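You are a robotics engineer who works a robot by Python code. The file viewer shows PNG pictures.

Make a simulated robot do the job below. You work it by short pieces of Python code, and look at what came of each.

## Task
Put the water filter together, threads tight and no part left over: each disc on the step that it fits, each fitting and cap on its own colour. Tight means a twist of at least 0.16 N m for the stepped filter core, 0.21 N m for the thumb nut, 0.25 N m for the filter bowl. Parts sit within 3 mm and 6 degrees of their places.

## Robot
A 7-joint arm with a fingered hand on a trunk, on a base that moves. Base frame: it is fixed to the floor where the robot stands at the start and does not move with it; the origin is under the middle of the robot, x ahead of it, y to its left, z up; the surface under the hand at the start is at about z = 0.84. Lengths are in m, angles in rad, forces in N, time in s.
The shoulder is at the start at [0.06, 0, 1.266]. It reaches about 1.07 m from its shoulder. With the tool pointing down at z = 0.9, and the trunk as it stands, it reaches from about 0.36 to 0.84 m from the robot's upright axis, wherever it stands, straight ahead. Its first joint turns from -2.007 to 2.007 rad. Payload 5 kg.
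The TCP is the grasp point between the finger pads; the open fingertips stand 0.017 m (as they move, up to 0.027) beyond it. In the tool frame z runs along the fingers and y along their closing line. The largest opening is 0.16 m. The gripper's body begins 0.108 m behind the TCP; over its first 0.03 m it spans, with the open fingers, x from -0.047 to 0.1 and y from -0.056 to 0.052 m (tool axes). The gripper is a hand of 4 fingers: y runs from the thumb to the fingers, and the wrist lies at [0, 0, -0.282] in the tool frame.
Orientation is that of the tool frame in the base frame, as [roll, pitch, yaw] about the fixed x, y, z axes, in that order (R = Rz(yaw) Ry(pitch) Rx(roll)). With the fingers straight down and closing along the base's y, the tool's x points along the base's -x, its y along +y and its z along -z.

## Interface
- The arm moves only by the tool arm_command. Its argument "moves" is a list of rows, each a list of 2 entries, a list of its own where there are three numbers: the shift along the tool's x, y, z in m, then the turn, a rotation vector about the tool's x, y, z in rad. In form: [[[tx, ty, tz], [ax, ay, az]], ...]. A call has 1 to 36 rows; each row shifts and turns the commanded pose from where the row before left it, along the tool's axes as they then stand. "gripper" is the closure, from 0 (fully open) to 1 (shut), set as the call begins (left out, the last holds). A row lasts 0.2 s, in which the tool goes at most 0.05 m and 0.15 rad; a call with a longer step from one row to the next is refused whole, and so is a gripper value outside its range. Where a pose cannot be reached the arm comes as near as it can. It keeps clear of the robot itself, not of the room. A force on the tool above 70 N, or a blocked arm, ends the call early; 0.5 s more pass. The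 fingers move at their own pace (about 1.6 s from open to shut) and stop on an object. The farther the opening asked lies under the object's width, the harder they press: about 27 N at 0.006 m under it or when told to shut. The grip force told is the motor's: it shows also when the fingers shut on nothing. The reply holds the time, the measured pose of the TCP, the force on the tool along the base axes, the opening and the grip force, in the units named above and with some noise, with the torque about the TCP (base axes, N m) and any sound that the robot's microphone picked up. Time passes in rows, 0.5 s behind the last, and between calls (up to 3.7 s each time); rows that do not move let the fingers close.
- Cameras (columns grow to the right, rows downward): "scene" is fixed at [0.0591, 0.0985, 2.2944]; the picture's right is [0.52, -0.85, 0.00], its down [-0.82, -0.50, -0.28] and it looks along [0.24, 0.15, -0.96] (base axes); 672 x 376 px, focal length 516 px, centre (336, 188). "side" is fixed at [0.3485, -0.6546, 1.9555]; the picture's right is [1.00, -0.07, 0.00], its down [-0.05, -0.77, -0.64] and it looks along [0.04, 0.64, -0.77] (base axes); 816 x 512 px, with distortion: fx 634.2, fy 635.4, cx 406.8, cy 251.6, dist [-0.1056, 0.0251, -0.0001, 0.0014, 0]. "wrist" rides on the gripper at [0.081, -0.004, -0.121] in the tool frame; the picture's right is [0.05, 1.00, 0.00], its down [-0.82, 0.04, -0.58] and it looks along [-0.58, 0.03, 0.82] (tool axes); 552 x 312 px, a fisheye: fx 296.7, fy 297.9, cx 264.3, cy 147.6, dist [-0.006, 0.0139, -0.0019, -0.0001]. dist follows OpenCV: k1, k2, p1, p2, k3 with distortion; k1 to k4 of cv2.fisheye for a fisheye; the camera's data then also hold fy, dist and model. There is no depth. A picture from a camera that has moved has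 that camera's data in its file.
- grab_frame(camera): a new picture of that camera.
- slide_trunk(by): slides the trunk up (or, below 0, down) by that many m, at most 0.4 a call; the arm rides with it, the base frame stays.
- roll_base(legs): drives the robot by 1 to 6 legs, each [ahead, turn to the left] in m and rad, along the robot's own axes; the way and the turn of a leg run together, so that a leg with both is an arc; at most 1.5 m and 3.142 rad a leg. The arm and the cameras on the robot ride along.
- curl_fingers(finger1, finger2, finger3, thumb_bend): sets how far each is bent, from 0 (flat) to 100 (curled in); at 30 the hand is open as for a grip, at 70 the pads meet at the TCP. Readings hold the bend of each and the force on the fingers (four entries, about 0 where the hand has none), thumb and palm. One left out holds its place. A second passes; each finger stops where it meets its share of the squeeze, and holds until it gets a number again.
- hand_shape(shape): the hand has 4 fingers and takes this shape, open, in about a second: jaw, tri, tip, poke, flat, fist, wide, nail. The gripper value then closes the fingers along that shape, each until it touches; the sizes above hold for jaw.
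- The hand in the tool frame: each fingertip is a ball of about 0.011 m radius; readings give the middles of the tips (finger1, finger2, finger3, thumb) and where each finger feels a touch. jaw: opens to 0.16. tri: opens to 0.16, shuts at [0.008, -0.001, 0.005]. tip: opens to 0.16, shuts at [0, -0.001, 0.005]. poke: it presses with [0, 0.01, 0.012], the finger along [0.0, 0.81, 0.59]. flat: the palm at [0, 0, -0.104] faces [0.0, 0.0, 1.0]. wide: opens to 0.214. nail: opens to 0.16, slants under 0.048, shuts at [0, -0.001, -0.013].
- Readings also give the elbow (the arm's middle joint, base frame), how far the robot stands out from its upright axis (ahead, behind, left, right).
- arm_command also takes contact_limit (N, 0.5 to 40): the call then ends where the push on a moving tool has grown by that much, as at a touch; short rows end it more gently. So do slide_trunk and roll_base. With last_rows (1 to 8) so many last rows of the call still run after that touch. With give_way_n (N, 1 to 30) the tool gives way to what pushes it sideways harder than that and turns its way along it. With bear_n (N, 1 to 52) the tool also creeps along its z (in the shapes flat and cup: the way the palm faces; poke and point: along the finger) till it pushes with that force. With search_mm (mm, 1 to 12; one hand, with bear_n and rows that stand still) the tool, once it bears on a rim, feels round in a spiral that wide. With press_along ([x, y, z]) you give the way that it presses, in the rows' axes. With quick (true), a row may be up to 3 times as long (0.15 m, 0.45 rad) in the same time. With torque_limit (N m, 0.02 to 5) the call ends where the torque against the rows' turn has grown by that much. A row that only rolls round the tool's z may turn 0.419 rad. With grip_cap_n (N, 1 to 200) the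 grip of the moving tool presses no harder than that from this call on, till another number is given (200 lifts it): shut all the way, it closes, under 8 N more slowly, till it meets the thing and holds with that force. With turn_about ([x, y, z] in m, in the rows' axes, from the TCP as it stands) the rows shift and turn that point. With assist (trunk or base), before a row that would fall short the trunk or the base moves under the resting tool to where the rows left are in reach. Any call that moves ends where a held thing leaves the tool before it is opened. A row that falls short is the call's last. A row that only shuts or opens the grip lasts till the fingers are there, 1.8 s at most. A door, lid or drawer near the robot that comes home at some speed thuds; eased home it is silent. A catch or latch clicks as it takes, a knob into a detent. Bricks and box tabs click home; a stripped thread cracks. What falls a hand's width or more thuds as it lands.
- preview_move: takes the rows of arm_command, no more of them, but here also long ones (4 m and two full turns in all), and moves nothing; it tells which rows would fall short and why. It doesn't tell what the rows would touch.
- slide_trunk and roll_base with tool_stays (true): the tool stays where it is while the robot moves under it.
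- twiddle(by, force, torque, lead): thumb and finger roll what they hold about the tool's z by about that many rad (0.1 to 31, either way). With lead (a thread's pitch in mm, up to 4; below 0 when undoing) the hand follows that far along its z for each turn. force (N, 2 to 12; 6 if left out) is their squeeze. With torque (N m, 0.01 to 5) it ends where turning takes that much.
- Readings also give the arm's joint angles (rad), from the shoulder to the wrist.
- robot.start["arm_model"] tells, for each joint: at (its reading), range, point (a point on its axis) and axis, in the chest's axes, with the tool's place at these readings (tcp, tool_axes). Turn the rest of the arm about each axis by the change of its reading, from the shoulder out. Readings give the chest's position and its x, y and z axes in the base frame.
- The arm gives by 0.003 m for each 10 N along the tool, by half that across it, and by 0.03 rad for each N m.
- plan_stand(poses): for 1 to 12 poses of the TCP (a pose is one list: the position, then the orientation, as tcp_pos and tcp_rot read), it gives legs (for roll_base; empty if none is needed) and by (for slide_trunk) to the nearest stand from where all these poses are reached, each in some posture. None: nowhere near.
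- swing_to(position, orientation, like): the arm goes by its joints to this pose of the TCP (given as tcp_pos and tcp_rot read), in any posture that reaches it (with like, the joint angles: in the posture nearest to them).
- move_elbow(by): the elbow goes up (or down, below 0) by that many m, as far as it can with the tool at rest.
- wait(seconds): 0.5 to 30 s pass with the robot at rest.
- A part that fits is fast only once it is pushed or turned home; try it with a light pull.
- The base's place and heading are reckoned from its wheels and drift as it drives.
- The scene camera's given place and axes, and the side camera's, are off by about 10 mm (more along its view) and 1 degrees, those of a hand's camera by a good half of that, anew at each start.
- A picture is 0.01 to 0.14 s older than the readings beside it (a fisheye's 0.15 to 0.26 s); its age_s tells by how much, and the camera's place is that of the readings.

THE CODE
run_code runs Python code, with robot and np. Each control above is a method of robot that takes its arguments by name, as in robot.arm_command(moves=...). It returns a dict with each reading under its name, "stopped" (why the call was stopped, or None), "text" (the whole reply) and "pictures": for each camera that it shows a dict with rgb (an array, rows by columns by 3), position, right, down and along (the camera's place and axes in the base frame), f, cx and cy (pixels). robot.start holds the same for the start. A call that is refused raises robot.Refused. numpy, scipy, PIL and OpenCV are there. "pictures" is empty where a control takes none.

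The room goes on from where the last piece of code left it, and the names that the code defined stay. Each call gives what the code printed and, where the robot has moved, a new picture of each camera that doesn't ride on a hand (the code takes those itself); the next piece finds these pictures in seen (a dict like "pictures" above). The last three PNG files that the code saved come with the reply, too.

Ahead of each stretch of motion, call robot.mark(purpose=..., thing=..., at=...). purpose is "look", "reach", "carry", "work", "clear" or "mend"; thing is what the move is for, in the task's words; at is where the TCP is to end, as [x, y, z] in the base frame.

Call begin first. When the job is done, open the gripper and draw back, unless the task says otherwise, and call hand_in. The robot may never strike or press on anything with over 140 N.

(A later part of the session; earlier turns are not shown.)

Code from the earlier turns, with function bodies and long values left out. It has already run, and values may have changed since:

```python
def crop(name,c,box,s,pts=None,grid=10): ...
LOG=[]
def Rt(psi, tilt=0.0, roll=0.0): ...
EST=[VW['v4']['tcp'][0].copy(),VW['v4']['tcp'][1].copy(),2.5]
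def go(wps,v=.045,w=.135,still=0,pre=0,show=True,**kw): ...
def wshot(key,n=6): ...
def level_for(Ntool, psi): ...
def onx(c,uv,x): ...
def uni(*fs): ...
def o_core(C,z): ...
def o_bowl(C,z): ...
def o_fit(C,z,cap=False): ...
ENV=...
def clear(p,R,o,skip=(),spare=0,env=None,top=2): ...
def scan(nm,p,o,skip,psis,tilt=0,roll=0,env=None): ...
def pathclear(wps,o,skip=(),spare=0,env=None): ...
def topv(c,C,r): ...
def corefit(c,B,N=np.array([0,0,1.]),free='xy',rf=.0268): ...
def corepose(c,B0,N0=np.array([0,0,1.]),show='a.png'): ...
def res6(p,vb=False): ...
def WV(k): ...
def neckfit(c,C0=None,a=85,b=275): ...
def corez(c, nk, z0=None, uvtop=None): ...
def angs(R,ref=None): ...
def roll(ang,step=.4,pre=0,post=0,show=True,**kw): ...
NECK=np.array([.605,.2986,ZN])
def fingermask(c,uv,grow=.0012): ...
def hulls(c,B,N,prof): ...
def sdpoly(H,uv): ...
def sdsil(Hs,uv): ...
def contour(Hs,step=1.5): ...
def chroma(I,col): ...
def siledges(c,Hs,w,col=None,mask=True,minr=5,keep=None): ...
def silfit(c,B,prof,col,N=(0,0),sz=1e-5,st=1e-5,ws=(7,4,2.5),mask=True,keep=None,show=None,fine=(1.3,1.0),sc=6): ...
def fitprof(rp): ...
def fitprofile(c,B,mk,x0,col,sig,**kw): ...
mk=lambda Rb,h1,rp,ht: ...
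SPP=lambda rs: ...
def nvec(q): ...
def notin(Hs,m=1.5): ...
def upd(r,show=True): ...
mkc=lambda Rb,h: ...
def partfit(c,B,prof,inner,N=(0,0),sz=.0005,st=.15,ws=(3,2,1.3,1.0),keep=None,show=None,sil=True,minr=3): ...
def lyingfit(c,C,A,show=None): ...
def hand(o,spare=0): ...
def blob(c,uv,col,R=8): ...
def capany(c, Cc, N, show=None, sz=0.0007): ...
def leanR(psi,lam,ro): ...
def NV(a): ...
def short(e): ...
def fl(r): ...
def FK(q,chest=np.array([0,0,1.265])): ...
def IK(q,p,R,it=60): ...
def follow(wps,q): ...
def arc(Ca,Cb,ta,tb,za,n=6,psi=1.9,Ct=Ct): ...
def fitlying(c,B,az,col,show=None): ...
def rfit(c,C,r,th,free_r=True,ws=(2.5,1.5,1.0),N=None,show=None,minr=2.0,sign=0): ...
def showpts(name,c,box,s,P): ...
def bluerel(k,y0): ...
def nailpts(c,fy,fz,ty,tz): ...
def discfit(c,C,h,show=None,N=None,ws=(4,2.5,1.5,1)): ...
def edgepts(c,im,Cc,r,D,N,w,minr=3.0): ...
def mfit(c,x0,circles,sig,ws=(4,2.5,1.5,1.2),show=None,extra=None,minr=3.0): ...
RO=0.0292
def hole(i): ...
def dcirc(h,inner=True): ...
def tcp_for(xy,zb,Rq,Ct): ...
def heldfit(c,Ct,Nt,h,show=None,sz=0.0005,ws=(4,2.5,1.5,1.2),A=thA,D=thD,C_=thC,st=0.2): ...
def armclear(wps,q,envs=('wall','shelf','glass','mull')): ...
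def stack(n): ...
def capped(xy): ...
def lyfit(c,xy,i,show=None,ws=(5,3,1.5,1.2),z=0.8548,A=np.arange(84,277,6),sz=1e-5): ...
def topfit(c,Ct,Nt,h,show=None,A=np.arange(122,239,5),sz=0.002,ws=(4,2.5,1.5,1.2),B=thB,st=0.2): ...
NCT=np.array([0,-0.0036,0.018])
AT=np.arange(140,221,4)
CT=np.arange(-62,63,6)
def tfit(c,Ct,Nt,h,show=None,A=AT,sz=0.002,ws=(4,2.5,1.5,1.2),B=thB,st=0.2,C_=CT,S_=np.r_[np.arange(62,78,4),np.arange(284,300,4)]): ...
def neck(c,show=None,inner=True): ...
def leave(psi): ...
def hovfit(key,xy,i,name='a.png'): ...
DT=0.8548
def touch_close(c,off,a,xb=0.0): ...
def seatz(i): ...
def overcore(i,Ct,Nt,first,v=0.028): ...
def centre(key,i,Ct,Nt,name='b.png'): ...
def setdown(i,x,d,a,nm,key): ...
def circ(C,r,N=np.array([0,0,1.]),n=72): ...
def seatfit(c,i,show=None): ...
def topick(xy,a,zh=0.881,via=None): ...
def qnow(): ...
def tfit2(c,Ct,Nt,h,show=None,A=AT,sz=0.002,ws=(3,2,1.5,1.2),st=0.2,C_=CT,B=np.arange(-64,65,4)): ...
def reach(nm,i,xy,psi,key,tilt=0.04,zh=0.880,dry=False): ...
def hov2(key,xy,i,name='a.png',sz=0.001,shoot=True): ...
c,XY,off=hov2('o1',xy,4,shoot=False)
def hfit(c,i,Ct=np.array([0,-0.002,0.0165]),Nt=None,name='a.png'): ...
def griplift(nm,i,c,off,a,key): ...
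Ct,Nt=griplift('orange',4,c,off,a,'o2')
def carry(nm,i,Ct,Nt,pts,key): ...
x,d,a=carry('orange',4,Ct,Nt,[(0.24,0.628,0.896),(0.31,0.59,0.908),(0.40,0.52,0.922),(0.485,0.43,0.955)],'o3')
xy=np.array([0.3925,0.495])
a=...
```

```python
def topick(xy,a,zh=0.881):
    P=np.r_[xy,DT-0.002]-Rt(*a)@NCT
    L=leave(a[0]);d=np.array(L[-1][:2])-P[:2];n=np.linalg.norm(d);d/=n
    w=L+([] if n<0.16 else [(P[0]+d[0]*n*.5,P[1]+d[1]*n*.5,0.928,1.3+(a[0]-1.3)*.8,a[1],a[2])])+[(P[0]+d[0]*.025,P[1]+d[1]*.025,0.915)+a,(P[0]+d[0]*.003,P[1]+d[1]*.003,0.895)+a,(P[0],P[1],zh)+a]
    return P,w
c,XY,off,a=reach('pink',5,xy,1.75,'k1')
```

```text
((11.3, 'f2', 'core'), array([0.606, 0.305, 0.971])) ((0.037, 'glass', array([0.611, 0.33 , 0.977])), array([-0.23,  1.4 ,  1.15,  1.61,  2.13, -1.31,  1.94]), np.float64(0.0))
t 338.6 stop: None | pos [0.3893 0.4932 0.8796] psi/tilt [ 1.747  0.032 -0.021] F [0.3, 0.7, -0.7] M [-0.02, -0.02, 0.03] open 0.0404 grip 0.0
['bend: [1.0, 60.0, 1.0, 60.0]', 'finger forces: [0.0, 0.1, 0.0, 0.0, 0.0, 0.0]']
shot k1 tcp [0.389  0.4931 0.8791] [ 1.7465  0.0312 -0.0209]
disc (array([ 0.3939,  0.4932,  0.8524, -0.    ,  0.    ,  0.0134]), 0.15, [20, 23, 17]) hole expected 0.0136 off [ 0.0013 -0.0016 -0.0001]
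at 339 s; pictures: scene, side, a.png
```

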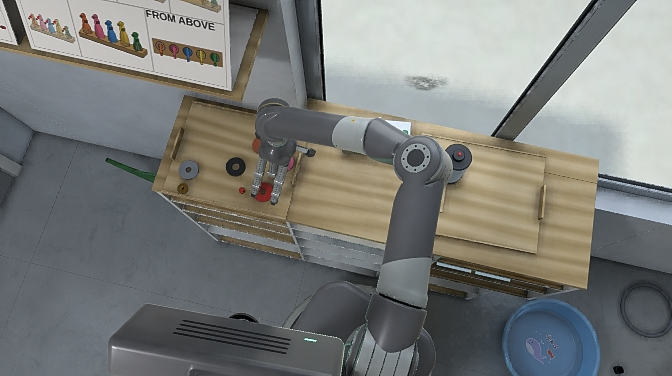

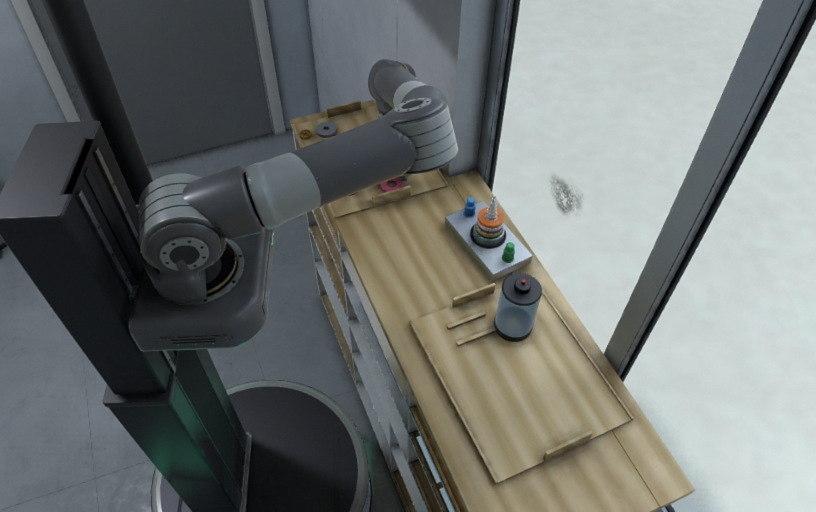

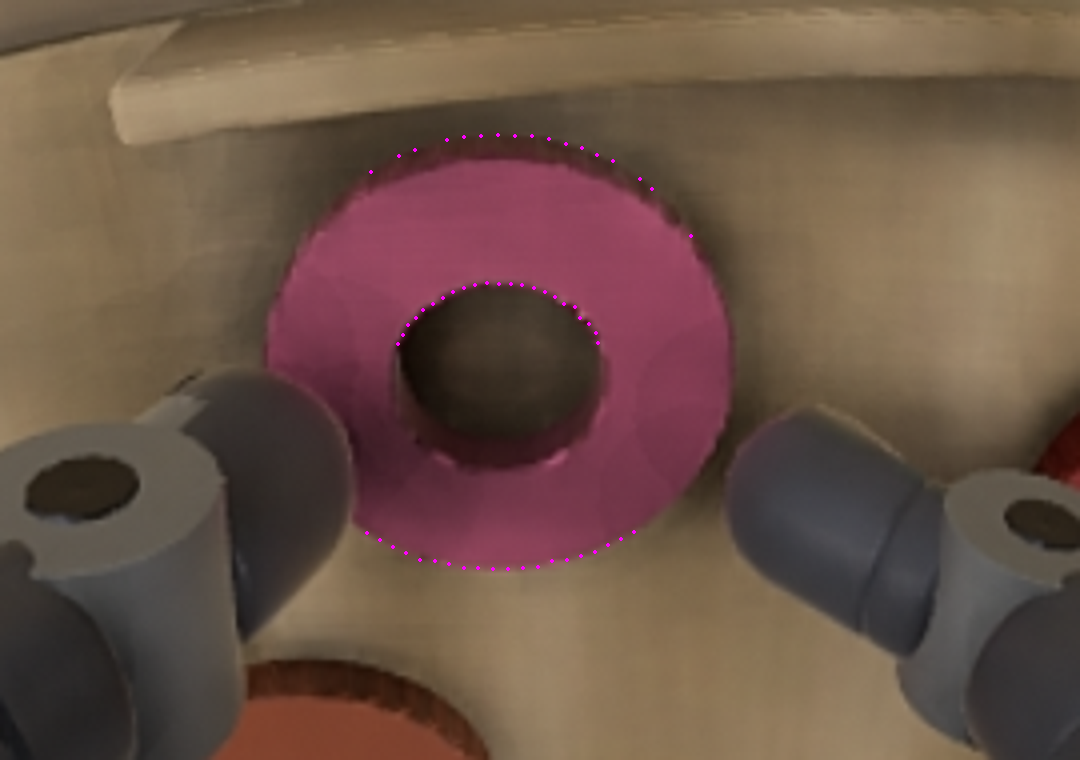

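```python
Ct,Nt=griplift('pink',5,c,off+np.array([0.0006,0,0]),a,'k2')
```

```text
t 340.3 stop: stopped in row 6: the force on the tool changed by as much as was asked; the commanded pose now lies on the row's line, as far along as the tool got | pos [0.3906 0.4932 0.8707] psi/tilt [ 1.748  0.042 -0.023] F [-0.8, -0.4, 2.2] M [-0.01, -0.07, -0.01] open 0.0404 grip 0.0
['bend: [1.0, 60.0, 1.0, 60.0]', 'finger forces: [0.1, 0.0, 0.0, 0.0, 2.5, 0.0]', 'touch: [-, -, -, [-0.0003, -0.0318, 0.0153]]']
t 341.9 stop: None | pos [0.3911 0.4924 0.8724] psi/tilt [ 1.748  0.042 -0.023] F [0.2, 0.3, 4.1] M [0.0, -0.11, -0.04] open 0.0314 grip 7.3
['mean force: [0.47, 0.1, 4.27]', 'bend: [13.0, 60.0, 14.0, 64.0]', 'finger forces: [0.0, 5.7, 0.0, 0.0, 8.4, 0.0]', 'touch: [-, [0.0027, 0.0281, 0.0184], -, [-0.0015, -0.0266, 0.0167]]']
t 343.4 stop: None | pos [0.3911 0.492  0.8809] psi/tilt [ 1.748  0.042 -0.025] F [0.1, -0.4, 0.5] M [0.03, 0.02, 0.02] open 0.0314 grip 6.8
['bend: [27.0, 60.0, 15.0, 64.0]', 'finger forces: [0.0, 5.4, 0.1, 0.1, 6.4, 0.0]', 'touch: [-, [0.0016, 0.0279, 0.0185], -, [-0.0021, -0.0268, 0.0175]]']
shot k2 tcp [0.3912 0.4923 0.8821] [ 1.7468  0.042  -0.0242]
held [0.3909 0.4926 0.8656 0.0072 0.0133] [ 0.0004 -0.0002  0.0164] [-0.0539  0.0147 -0.9984] 0.19 [21, 21, 20]
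at 343 s; pictures: scene, side, a.png
```

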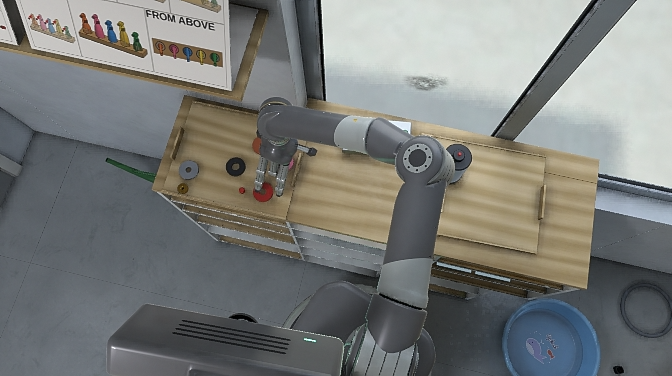

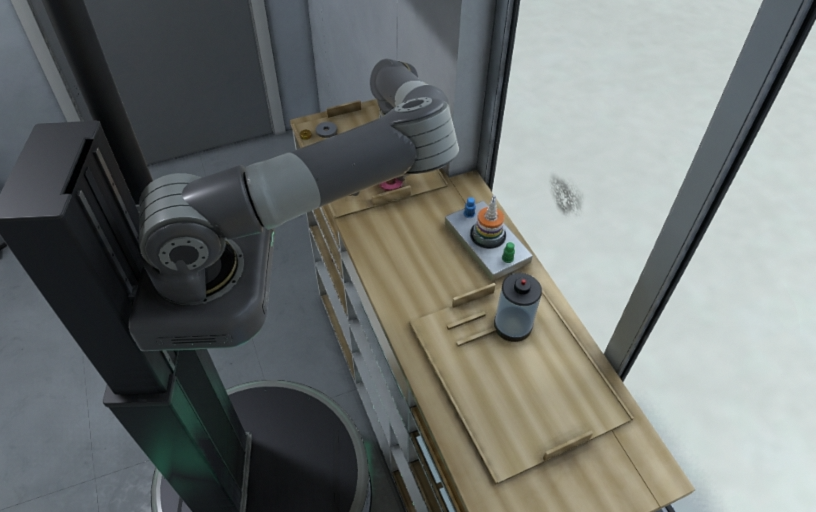

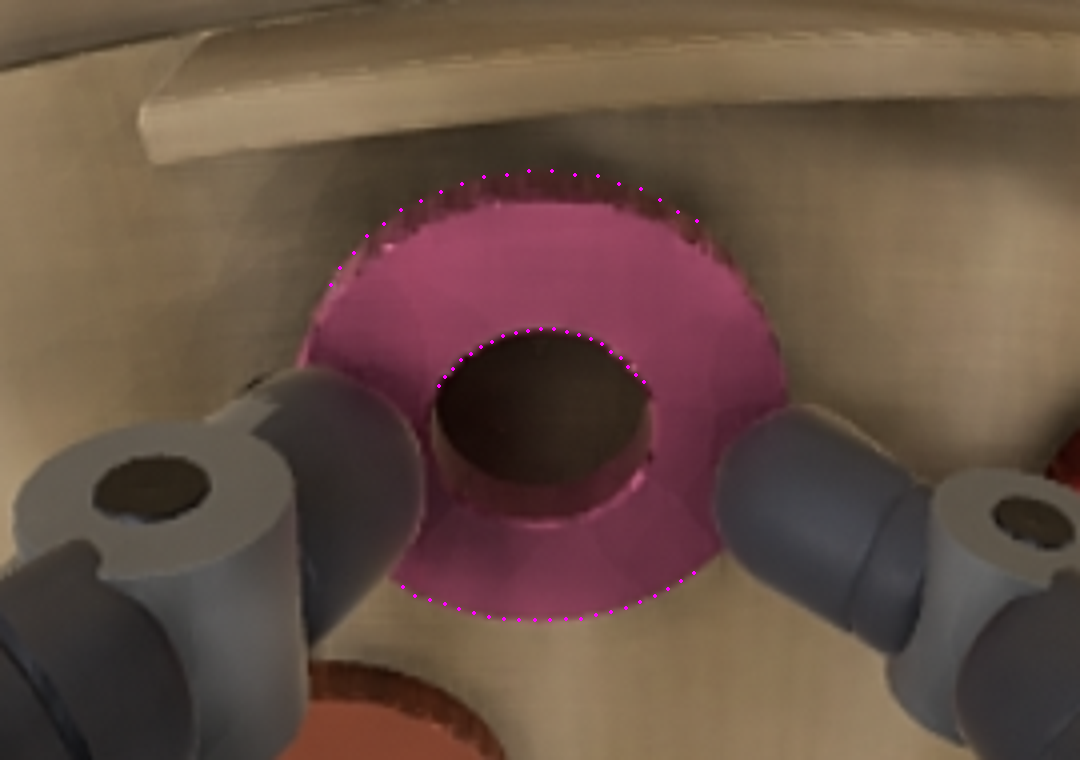

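```python
x,d,a=carry('pink',5,Ct,Nt,[(0.393,0.494,0.905),(0.41,0.484,0.932),(0.47,0.43,0.975)],'k3')
```

```text
((19.7, 'f3', 'red'), array([0.391, 0.493, 0.889]))
((8.3, 'f2', 'core'), array([0.605, 0.298, 0.986]))
t 347.1 stop: None | pos [0.607  0.2998 0.9842] psi/tilt [ 1.308  0.054 -0.022] F [0.9, -0.1, -0.8] M [-0.02, -0.01, 0.02] open 0.0314 grip 6.8
['bend: [27.0, 61.0, 15.0, 64.0]', 'finger forces: [0.0, 5.4, 0.0, 0.1, 5.9, 0.0]', 'touch: [-, [0.0019, 0.028, 0.0177], -, [-0.0013, -0.0274, 0.0184]]']
shot k3 tcp [0.6061 0.3002 0.9839] [ 1.3081  0.054  -0.0214]
held [ 0.606   0.3008  0.9675  0.0031 -0.0021] [ 0.0004 -0.0002  0.0164] [-0.0528  0.0178 -0.9984] 0.17 [16, 21, 21] neck (array([ 0.6046,  0.2999,  0.8914, -0.    ,  0.    ]), 0.16, [33]) delta [-0.0014 -0.0009]
at 347 s; pictures: scene, side, b.png
```

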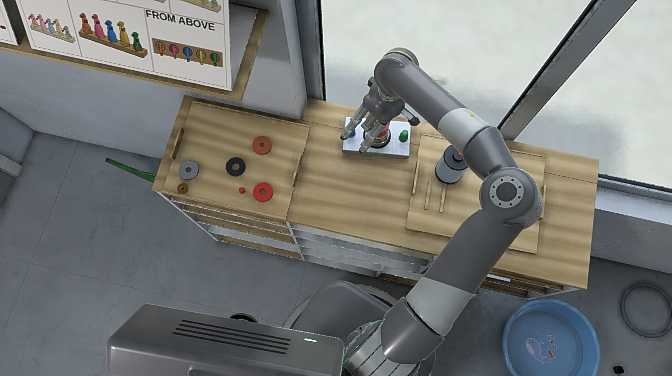

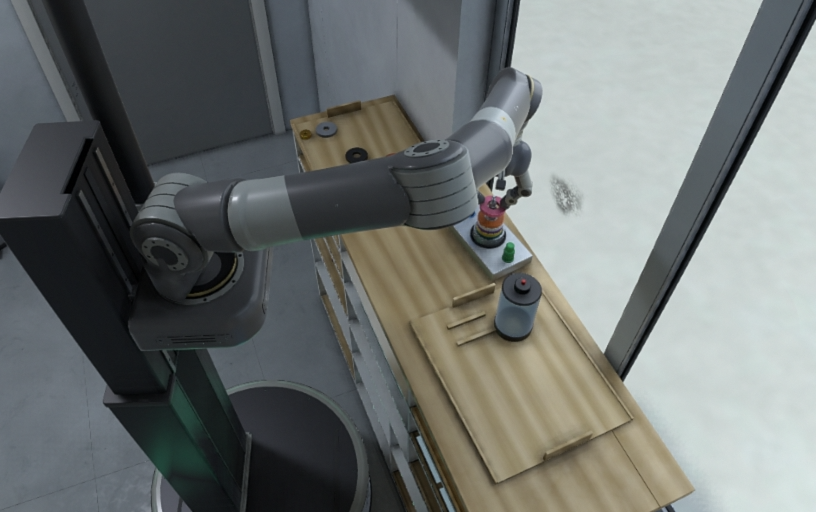

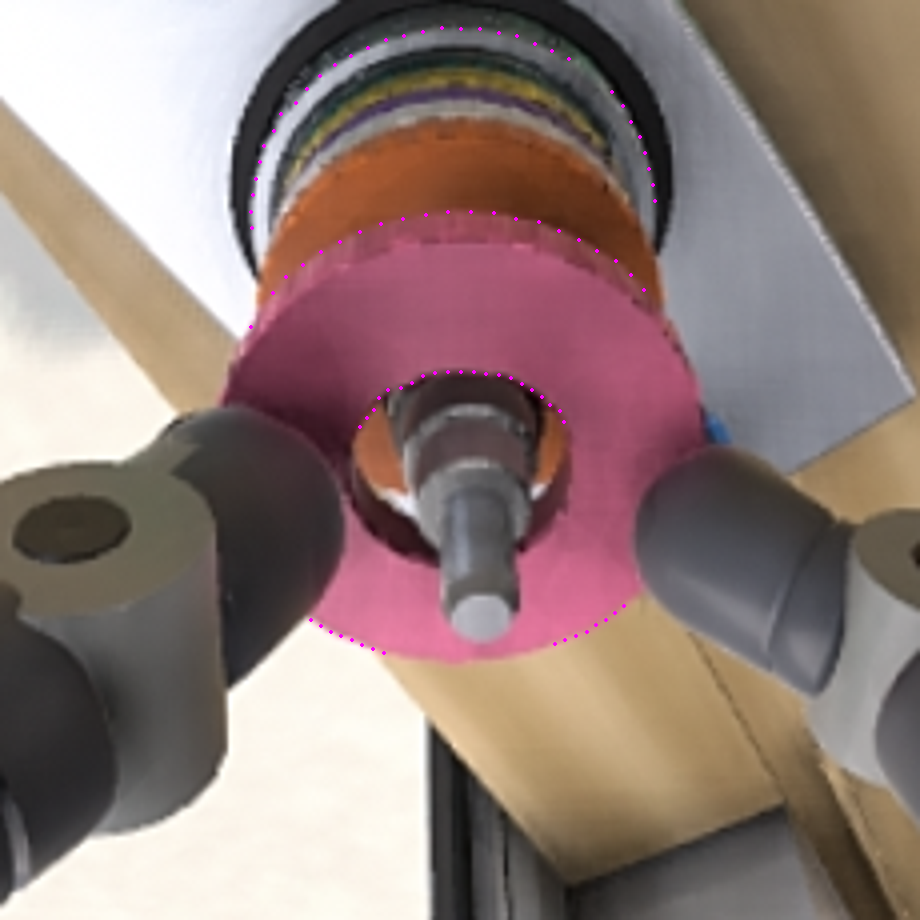

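```python
def rodtop(c,xy=NECK,show=None,z=0.994,sz=1e-5):
    return mfit(c,[xy[0],xy[1],z,0,0,0.0030],lambda x:[(0,x[5],np.arange(0,360,15))],[.01,.01,sz,1e-4,1e-4,.001],show=show,ws=(4,2.5,1.5,1.2))
obs=[]
for k in ('y12','p10','w4','w5','o3','o4','k3'):
    c_=WV(k);xn=neck(c_,None,inner=False)[0];sh=[];rt=rodtop(c_,xn[:2],sh);print(k,np.round(xn[:2],4),rt,np.round(rt[0][:2]-xn[:2],4))
showpts('a.png',c_,(230,120,310,180),12,np.vstack(sh))
c_=WV('k3');print(mfit(c_,[0.605,0.2995,seatz(4),0,0],lambda x:[(0,RO,np.arange(-60,61,4))],[.01,.01,1e-5,1e-4,1e-4],ws=(2,1.5,1.2)))
```

```text
y12 [0.6061 0.2995] (array([ 0.6069,  0.3001,  0.994 , -0.    , -0.    ,  0.0042]), 0.41, [18]) [0.0009 0.0006]
p10 [0.6048 0.2994] (array([ 0.6048,  0.299 ,  0.994 , -0.    , -0.    ,  0.0039]), 0.48, [14]) [ 0.0001 -0.0003]
w4 [0.6047 0.2993] (array([ 0.6055,  0.3001,  0.994 , -0.    ,  0.    ,  0.0031]), 0.29, [22]) [0.0008 0.0008]
w5 [0.6048 0.2997] (array([ 0.6051,  0.3001,  0.994 , -0.    , -0.    ,  0.004 ]), 0.41, [16]) [0.0004 0.0004]
o3 [0.6055 0.2982] (array([ 0.6059,  0.2974,  0.994 , -0.    , -0.    ,  0.0029]), 0.07, [19]) [ 0.0004 -0.0009]
o4 [0.606  0.2978] (array([ 0.6069,  0.2993,  0.994 ,  0.    , -0.    ,  0.003 ]), 0.11, [23]) [0.0009 0.0014]
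k3 [0.6046 0.2999] (array([ 0.6049,  0.3009,  0.994 , -0.    , -0.    ,  0.003 ]), 0.11, [24]) [0.0004 0.001 ]
(array([ 0.6049,  0.3   ,  0.9236, -0.    , -0.    ]), 0.26, [30])
at 347 s; pictures: a.png
```

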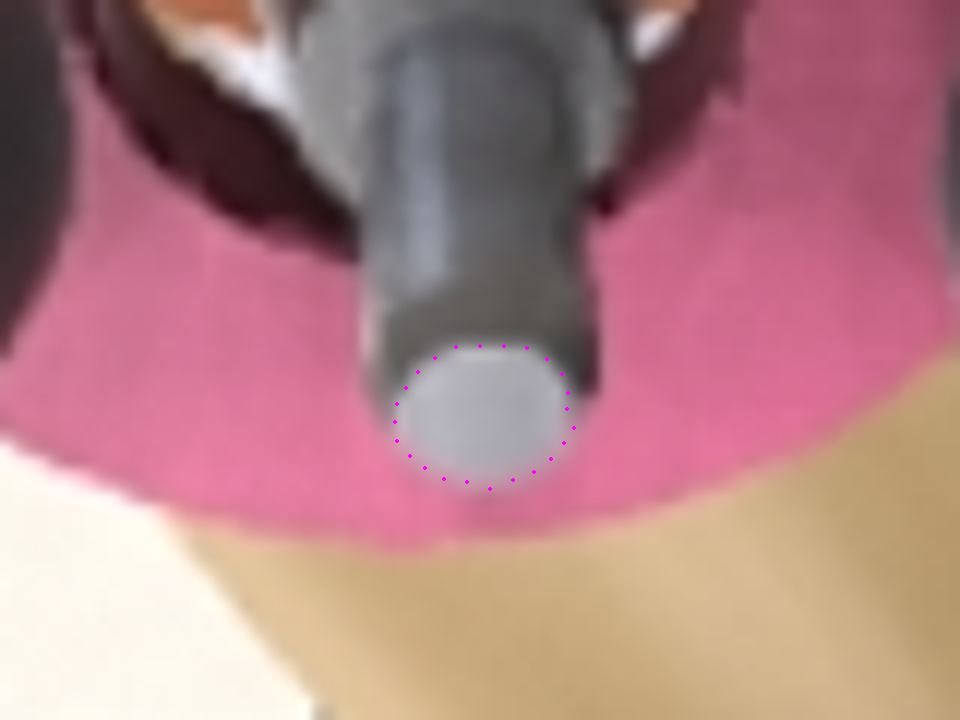

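```python
r=setdown(5,x,np.array([-0.0012,-0.0006]),a,'pink','k4');print(LOG[-1]['elbow'],LOG[-1]['joint angles'])
xy=np.array([0.3051,0.6084])
for psi in (1.0,1.1,1.2,1.3,1.4,1.5,1.6):
    a=(psi,0.04,-0.02);P=np.r_[xy,DT-0.002]-Rt(*a)@NCT
    print(psi,clear(P,Rt(*a),0.040,('floor','black'),0),clear(P,Rt(*a),0.031,('floor','black'),1))
```

```text
t 348.4 stop: None | pos [0.6059 0.298  0.9598] psi/tilt [ 1.301  0.054 -0.008] F [1.2, 0.6, -0.2] M [-0.03, 0.03, 0.01] open 0.0314 grip 7.2
['bend: [27.0, 61.0, 15.0, 64.0]', 'finger forces: [0.0, 5.3, 0.0, 0.0, 6.0, 0.0]', 'touch: [-, [0.0028, 0.0277, 0.0173], -, [-0.0017, -0.0284, 0.0176]]']
t 350.3 stop: None | pos [0.6046 0.2991 0.9775] psi/tilt [ 1.301  0.053 -0.02 ] F [1.0, -0.3, -0.8] M [-0.01, -0.01, -0.02] open 0.0413 grip 0.1
shot k4 tcp [0.6048 0.2994 0.9779] [ 1.2999  0.0531 -0.0202]
('dz 0.0001 tilt [0.015 0.   ]', (0.21, [24, 23]), array([0.6052, 0.2991]))
[0.4299, -0.0548, 1.3712] [0.241, 1.251, 1.22, 1.539, 2.354, -1.419, 1.85]
1.0 [(17.5, 'f3', 'gray'), (27.7, 'f3', 'nut')] [(3.9, 'f3', 'gray'), (30.9, 'th', 'brown')]
1.1 [(18.1, 'f3', 'gray'), (22.3, 'f3', 'nut')] [(7.0, 'f3', 'gray'), (29.8, 'th', 'brown')]
1.2 [(20.5, 'f3', 'nut'), (23.0, 'f3', 'gray')] [(12.7, 'f3', 'gray'), (29.1, 'th', 'brown')]
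1.3 [(22.3, 'f3', 'nut'), (25.8, 'th', 'brown')] [(20.4, 'f3', 'gray'), (28.7, 'th', 'brown')]
1.4 [(26.0, 'th', 'brown'), (27.7, 'f3', 'nut')] [(28.8, 'th', 'brown'), (29.2, 'f3', 'gray')]
1.5 [(26.5, 'th', 'brown'), (36.0, 'f3', 'nut')] [(29.2, 'th', 'brown'), (38.6, 'f3', 'gray')]
1.6 [(27.5, 'th', 'brown'), (39.7, 'f2', 'rcap')] [(30.0, 'th', 'brown'), (34.2, 'f1', 'rcap')]
at 350 s; pictures: scene, side, a.png
```

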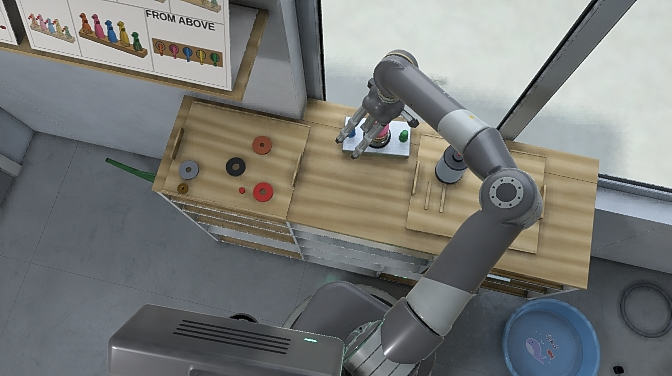

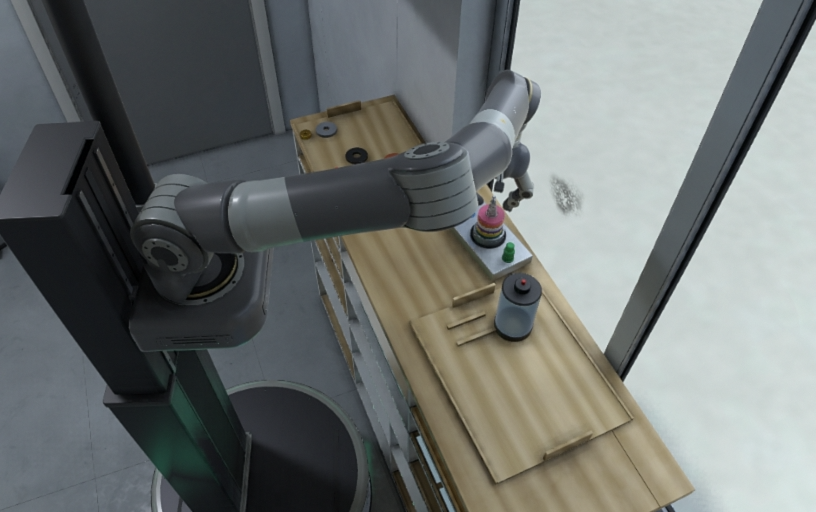

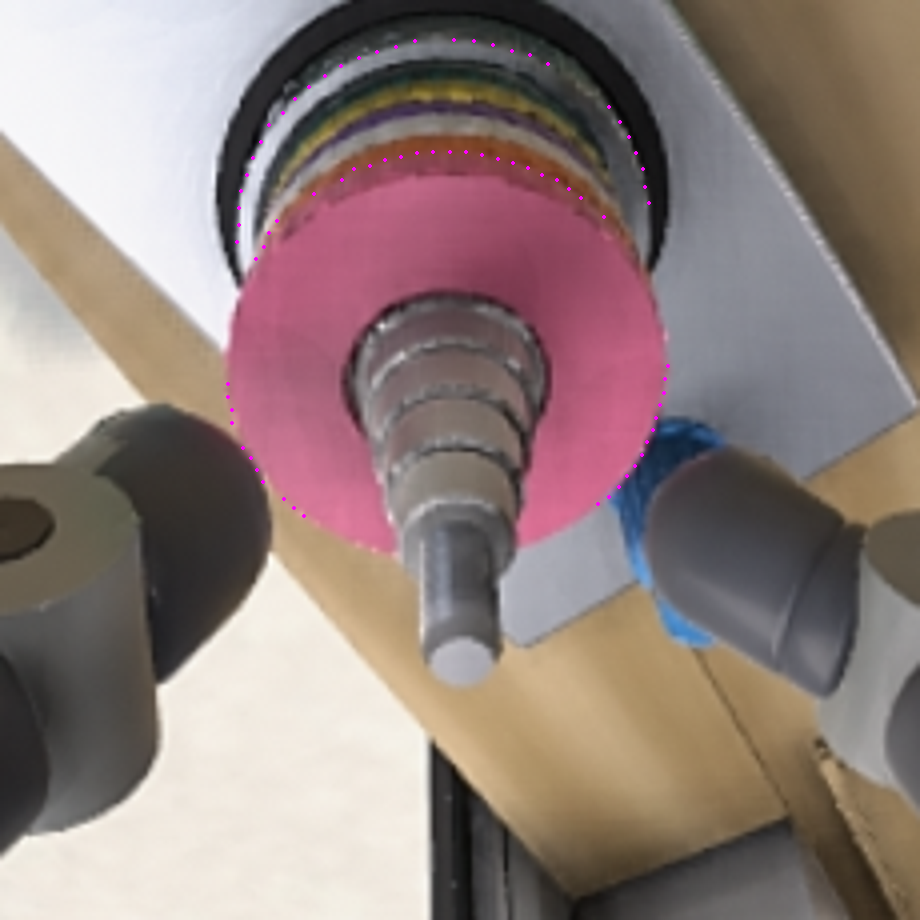

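```python
c,XY,off,a=reach('black',6,xy,1.3,'b1')
```

```text
((12.6, 'f2', 'core'), array([0.607, 0.306, 0.98 ])) ((0.037, 'glass', array([0.611, 0.33 , 0.986])), array([-0.58,  1.38,  1.07,  1.38,  2.23, -1.27,  2.46]), np.float64(0.0))
t 353.4 stop: None | pos [0.3027 0.6087 0.8812] psi/tilt [ 1.294  0.038 -0.024] F [0.8, 0.0, 0.0] M [0.0, -0.02, -0.01] open 0.0414 grip 0.1
['bend: [2.0, 60.0, 1.0, 60.0]', 'finger forces: [0.0, 0.0, 0.0, 0.0, 0.0, 0.0]']
shot b1 tcp [0.3021 0.609  0.8811] [ 1.2933  0.0379 -0.0235]
disc (array([0.3062, 0.6081, 0.8548, 0.    , 0.    , 0.0116]), 0.16, [20, 20, 29]) hole expected 0.0121 off [ 0.0004 -0.0011 -0.    ]
at 353 s; pictures: scene, side, a.png
```

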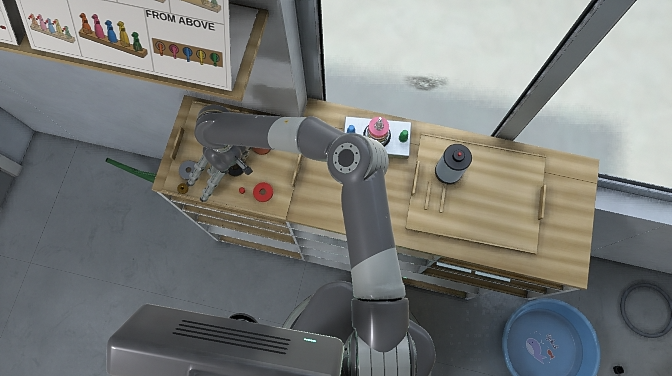

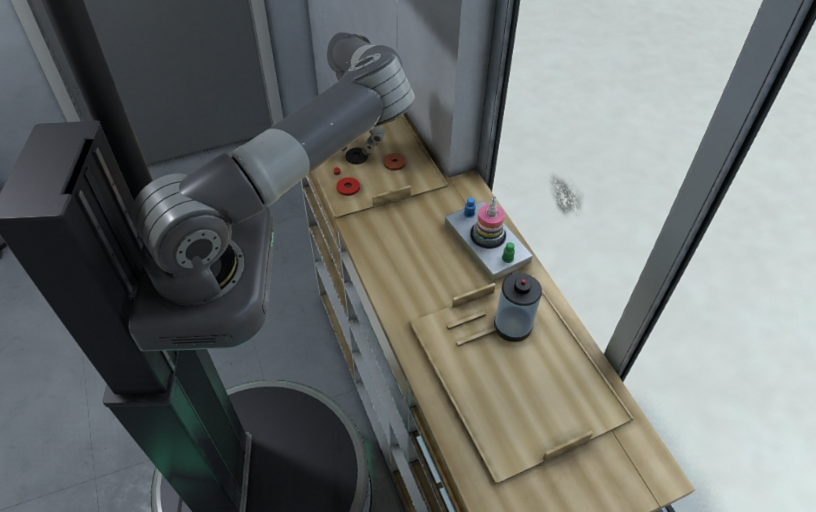

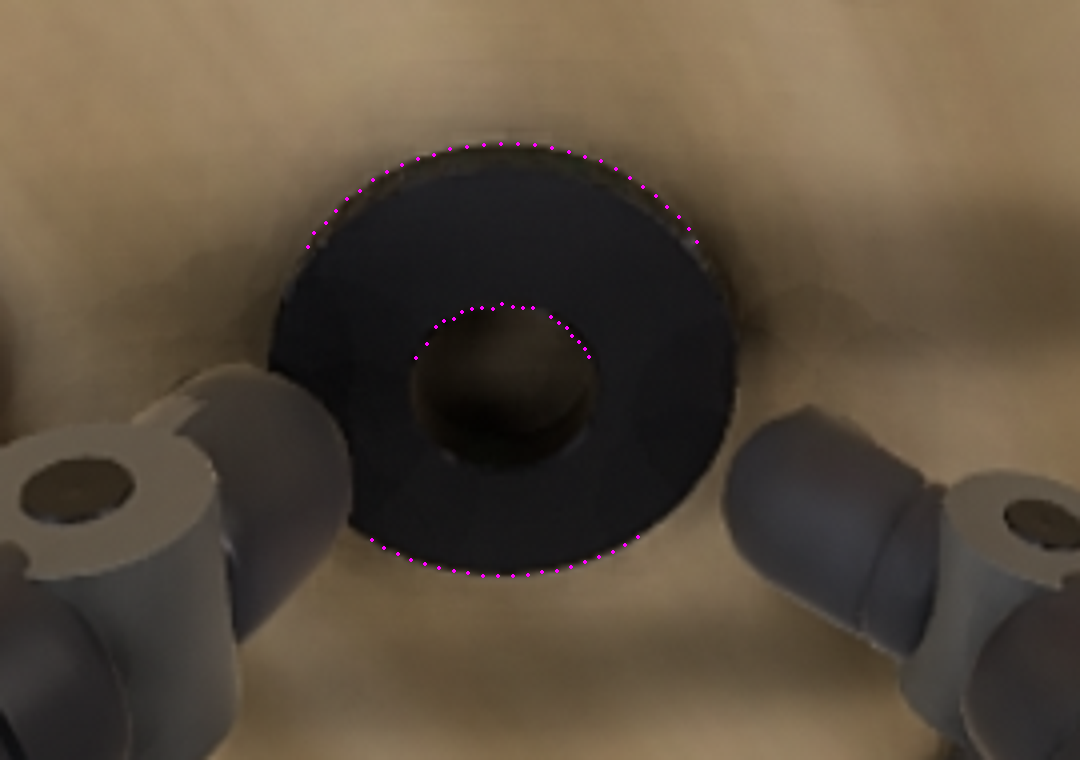

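```python
Ct,Nt=griplift('black',6,c,off,a,'b2')
```

```text
t 355.0 stop: stopped in row 5: the force on the tool changed by as much as was asked; the commanded pose now lies on the row's line, as far along as the tool got | pos [0.3056 0.6089 0.8716] psi/tilt [ 1.302  0.044 -0.015] F [-0.1, -0.4, 3.5] M [-0.03, -0.09, -0.03] open 0.0405 grip 0.0
['bend: [2.0, 60.0, 1.0, 60.0]', 'finger forces: [0.0, 0.1, 0.1, 0.0, 2.8, 0.1]', 'touch: [-, -, -, [-0.0001, -0.0305, 0.0149]]']
t 356.6 stop: None | pos [0.3049 0.6085 0.8708] psi/tilt [ 1.302  0.044 -0.017] F [-0.4, 0.3, 4.2] M [0.02, -0.05, -0.01] open 0.0336 grip 6.8
['mean force: [-0.03, -0.02, 4.73]', 'bend: [15.0, 60.0, 16.0, 63.0]', 'finger forces: [0.0, 7.0, 0.0, 0.0, 7.5, 0.0]', 'touch: [-, [0.0025, 0.0288, 0.0181], -, [0.0002, -0.028, 0.0168]]']
t 358.0 stop: None | pos [0.3047 0.609  0.8808] psi/tilt [ 1.302  0.044 -0.017] F [0.6, -0.1, 0.4] M [-0.01, -0.02, 0.03] open 0.033 grip 6.9
['bend: [27.0, 60.0, 24.0, 63.0]', 'finger forces: [0.0, 6.4, 0.0, 0.0, 7.0, 0.1]', 'touch: [-, [0.0022, 0.0291, 0.0179], -, [0.0004, -0.0274, 0.018]]']
shot b2 tcp [0.3046 0.609  0.8813] [ 1.3012  0.0442 -0.0173]
held [ 0.3045  0.609   0.8651 -0.0074  0.0098] [ 0.0007 -0.0002  0.0162] [-0.0516  0.027  -0.9983] 0.17 [21, 12, 19]
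at 358 s; pictures: scene, side, a.png
```

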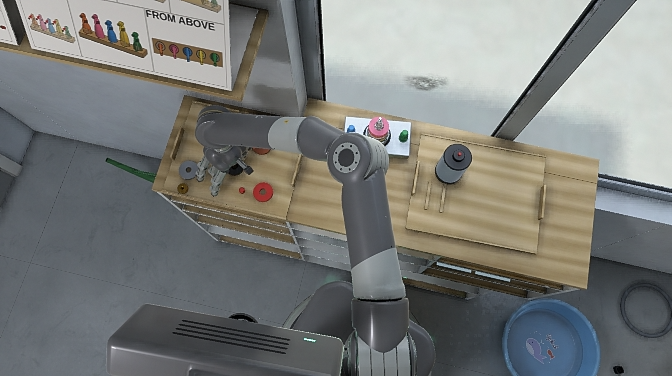

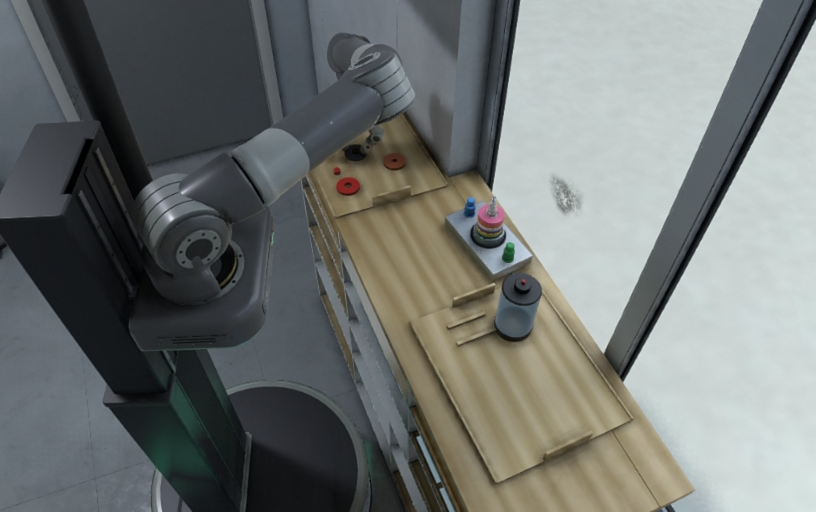

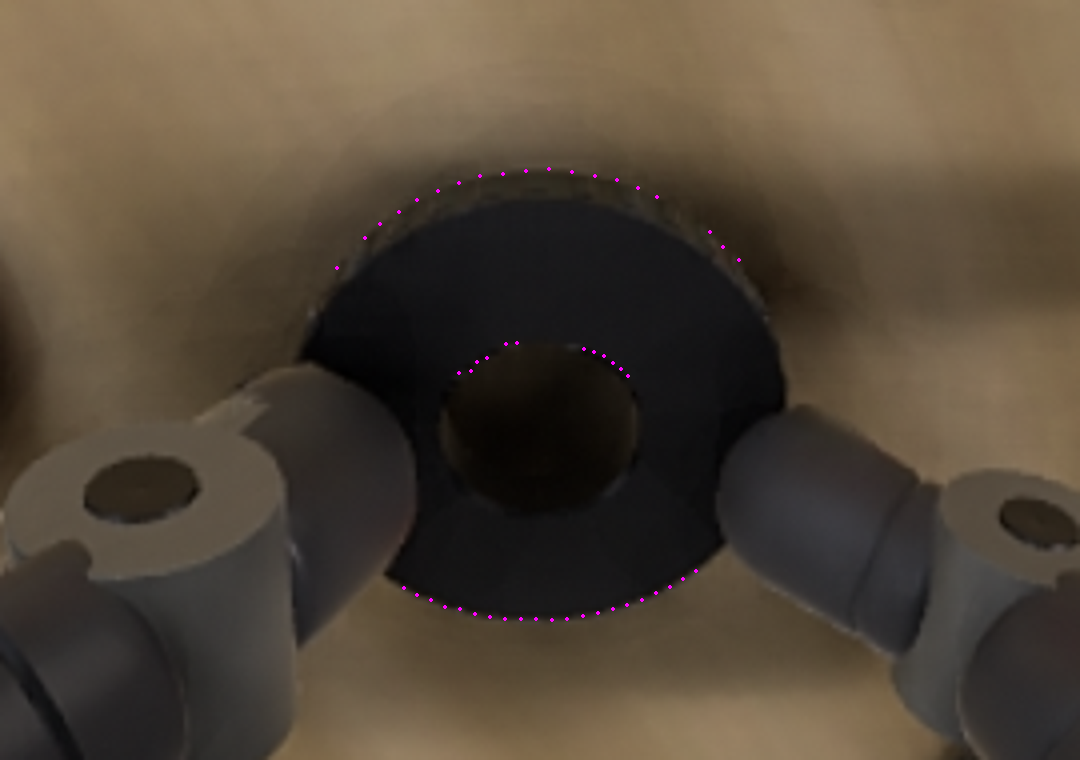

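```python
x,d,a=carry('black',6,Ct,Nt,[(0.315,0.60,0.897),(0.39,0.525,0.922),(0.475,0.43,0.965)],'b3')
print(rodtop(WV('b3')))
```

```text
((30.8, 'f3', 'gray'), array([0.308, 0.606, 0.887]))
((10.4, 'f2', 'core'), array([0.605, 0.298, 0.999]))
t 362.4 stop: None | pos [0.6078 0.299  0.9933] psi/tilt [ 1.305  0.048 -0.029] F [0.4, -0.1, 0.0] M [-0.02, 0.02, -0.02] open 0.033 grip 6.9
['bend: [27.0, 60.0, 24.0, 63.0]', 'finger forces: [0.0, 6.2, 0.0, 0.0, 6.4, 0.0]', 'touch: [-, [0.002, 0.0291, 0.0179], -, [-0.0013, -0.0292, 0.0181]]']
shot b3 tcp [0.6063 0.2988 0.9935] [ 1.3038  0.0481 -0.0287]
held [0.6063 0.299  0.9774 0.0136 0.0067] [ 0.0006 -0.0004  0.0161] [-0.0581  0.0173 -0.9982] 0.19 [16, 18, 23] neck (array([ 0.6044,  0.2991,  0.8914, -0.    ,  0.    ]), 0.13, [33]) delta [-0.0019  0.0002]
(array([0.6045, 0.3   , 0.994 , 0.    , 0.    , 0.0031]), 0.06, [24])
at 362 s; pictures: scene, side, b.png
```

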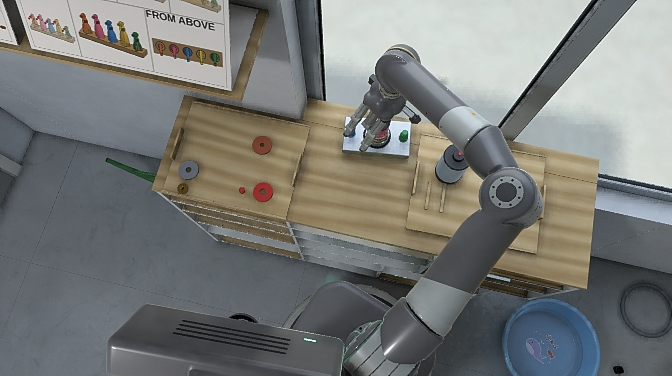

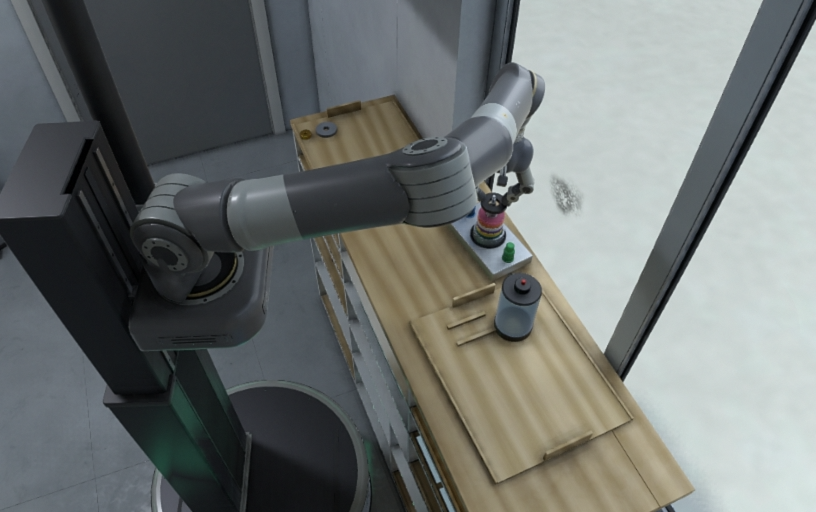

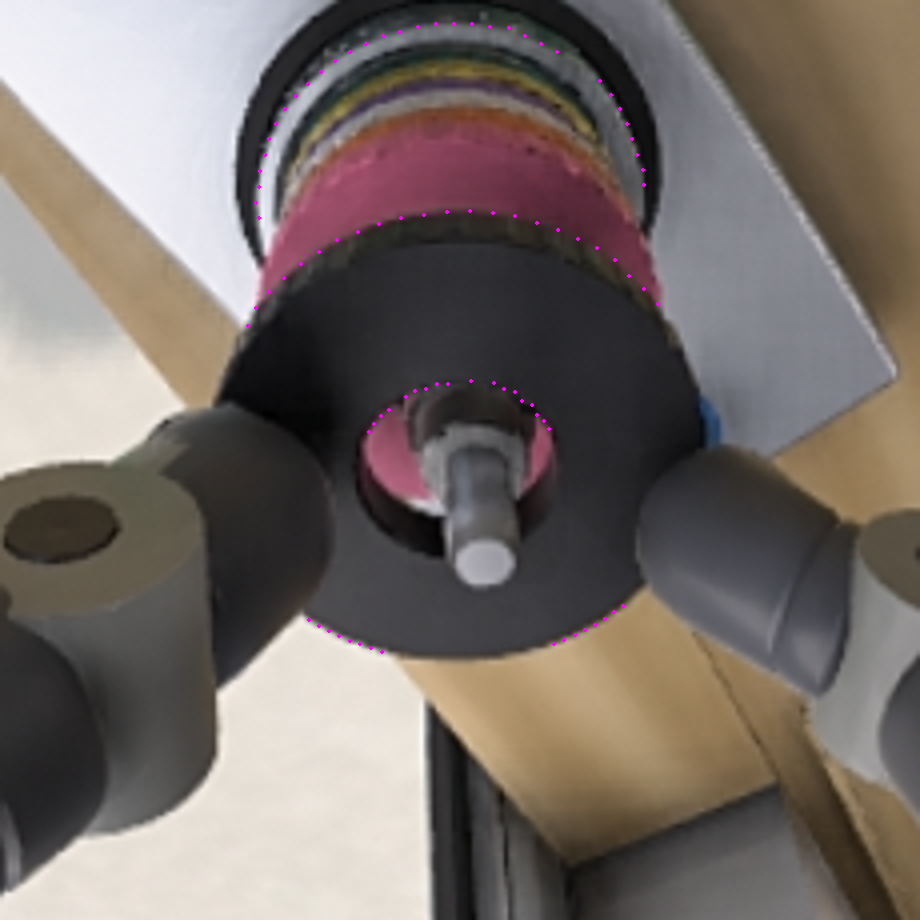

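```python
r=setdown(6,x,np.array([-0.0019,0.0004]),a,'black','b4');print(LOG[-1]['elbow'],LOG[-1]['joint angles'])
xy=np.array([0.2825,0.498])
for psi in (1.0,1.1,1.2,1.3,1.4,1.5,1.6):
    a=(psi,0.04,-0.02);P=np.r_[xy,DT-0.002]-Rt(*a)@NCT
    print(psi,clear(P,Rt(*a),0.040,('floor','red'),0),clear(P,Rt(*a),0.031,('floor','red'),1))
```

```text
t 363.7 stop: None | pos [0.6056 0.2995 0.9673] psi/tilt [ 1.305  0.048 -0.029] F [0.0, -0.7, 0.1] M [-0.03, 0.02, 0.0] open 0.0331 grip 7.1
['bend: [27.0, 60.0, 24.0, 63.0]', 'finger forces: [0.0, 6.1, 0.0, 0.0, 6.6, 0.0]', 'touch: [-, [0.0024, 0.0289, 0.0173], -, [-0.0013, -0.0287, 0.0185]]']
t 365.7 stop: None | pos [0.6052 0.2989 0.9874] psi/tilt [ 1.295  0.06  -0.033] F [0.2, 0.6, 0.3] M [-0.04, 0.0, 0.0] open 0.0413 grip 0.1
shot b4 tcp [0.6045 0.2992 0.9868] [ 1.2945  0.0604 -0.0319]
('dz -0.0003 tilt [-0.002  0.008]', (0.16, [26, 27]), array([0.6058, 0.3002]))
[0.4287, -0.0552, 1.3762] [0.25, 1.243, 1.229, 1.539, 2.375, -1.422, 1.843]
1.0 [(14.9, 'f2', 'rcap'), (35.2, 'th', 'LH')] [(16.7, 'f2', 'rcap'), (28.3, 'f3', 'rcap')]
1.1 [(17.9, 'f2', 'rcap'), (37.4, 'th', 'LH')] [(19.5, 'f2', 'rcap'), (31.5, 'f3', 'rcap')]
1.2 [(21.1, 'f2', 'rcap'), (40.3, 'th', 'LH')] [(22.4, 'f2', 'rcap'), (35.6, 'f3', 'rcap')]
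1.3 [(24.4, 'f2', 'rcap'), (43.5, 'th', 'LH')] [(25.2, 'f2', 'rcap'), (40.3, 'f3', 'rcap')]
1.4 [(27.7, 'f2', 'rcap'), (47.0, 'th', 'LH')] [(28.1, 'f2', 'rcap'), (45.4, 'f3', 'rcap')]
1.5 [(31.1, 'f2', 'rcap'), (50.7, 'th', 'LH')] [(31.0, 'f2', 'rcap'), (50.9, 'f3', 'rcap')]
1.6 [(34.4, 'f2', 'rcap'), (54.5, 'th', 'LH')] [(33.9, 'f2', 'rcap'), (53.6, 'th', 'rcap')]
at 366 s; pictures: scene, side, a.png
```

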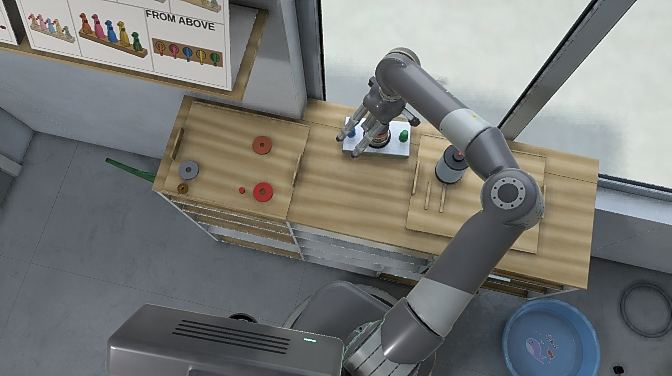

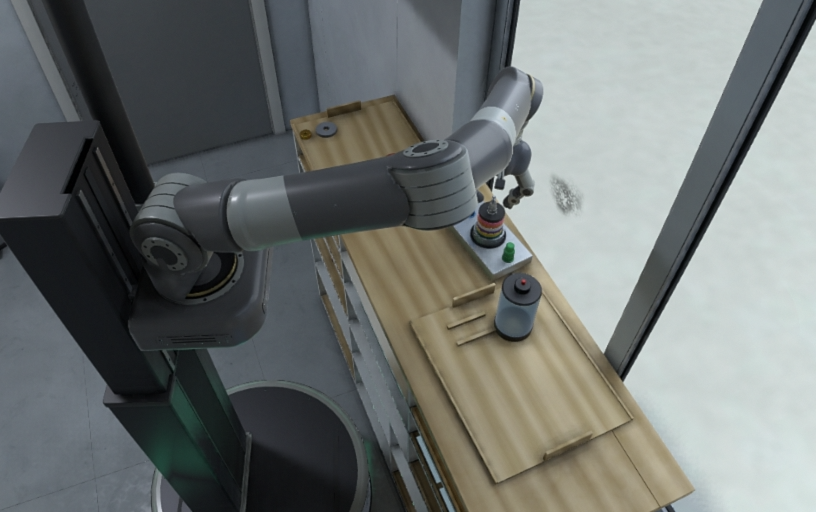

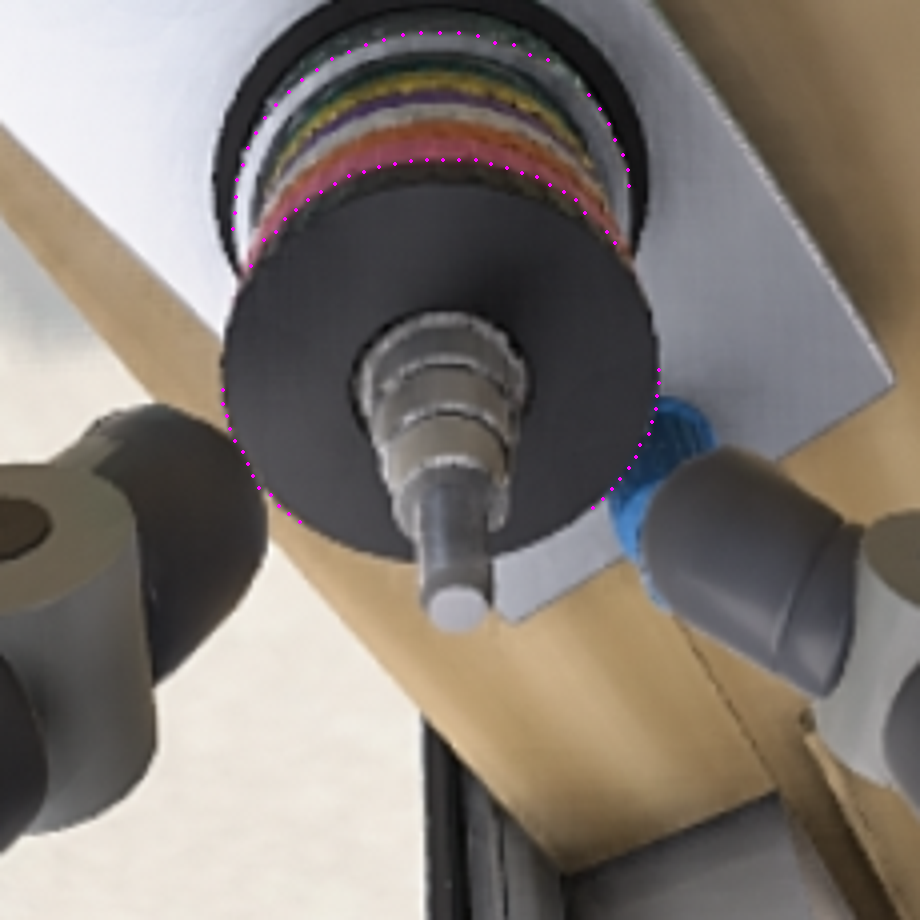

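```python
def leave(psi):
    z=max(EST[0][2],0.965)
    return [(0.609,0.325,z+0.005,1.3,0.04,-.02),(0.575,0.375,z+0.002,1.3+(psi-1.3)*.15,0.04,-.02),(0.48,0.44,0.952,1.3+(psi-1.3)*.45,0.04,-.02)]
c,XY,off,a=reach('red',7,xy,1.3,'r1')
```

```text
((14.6, 'f2', 'core'), array([0.607, 0.306, 0.989])) ((0.042, 'glass', array([0.609, 0.325, 0.992])), array([-0.37,  1.26,  1.04,  1.81,  2.08, -1.13,  2.61]), np.float64(0.0))
t 368.4 stop: None | pos [0.2797 0.4962 0.8789] psi/tilt [ 1.296  0.038 -0.015] F [-0.3, -0.5, -0.3] M [-0.02, -0.03, 0.02] open 0.0405 grip 0.1
['bend: [1.0, 60.0, 2.0, 60.0]', 'finger forces: [0.0, 0.0, 0.0, 0.0, 0.1, 0.1]']
shot r1 tcp [0.2786 0.4973 0.8791] [ 1.295   0.0374 -0.0155]
disc (array([0.2832, 0.4956, 0.8545, 0.    , 0.    , 0.0104]), 0.2, [20, 23, 26]) hole expected 0.0106 off [ 0.001  -0.0015 -0.0001]
at 368 s; pictures: scene, side, a.png
```

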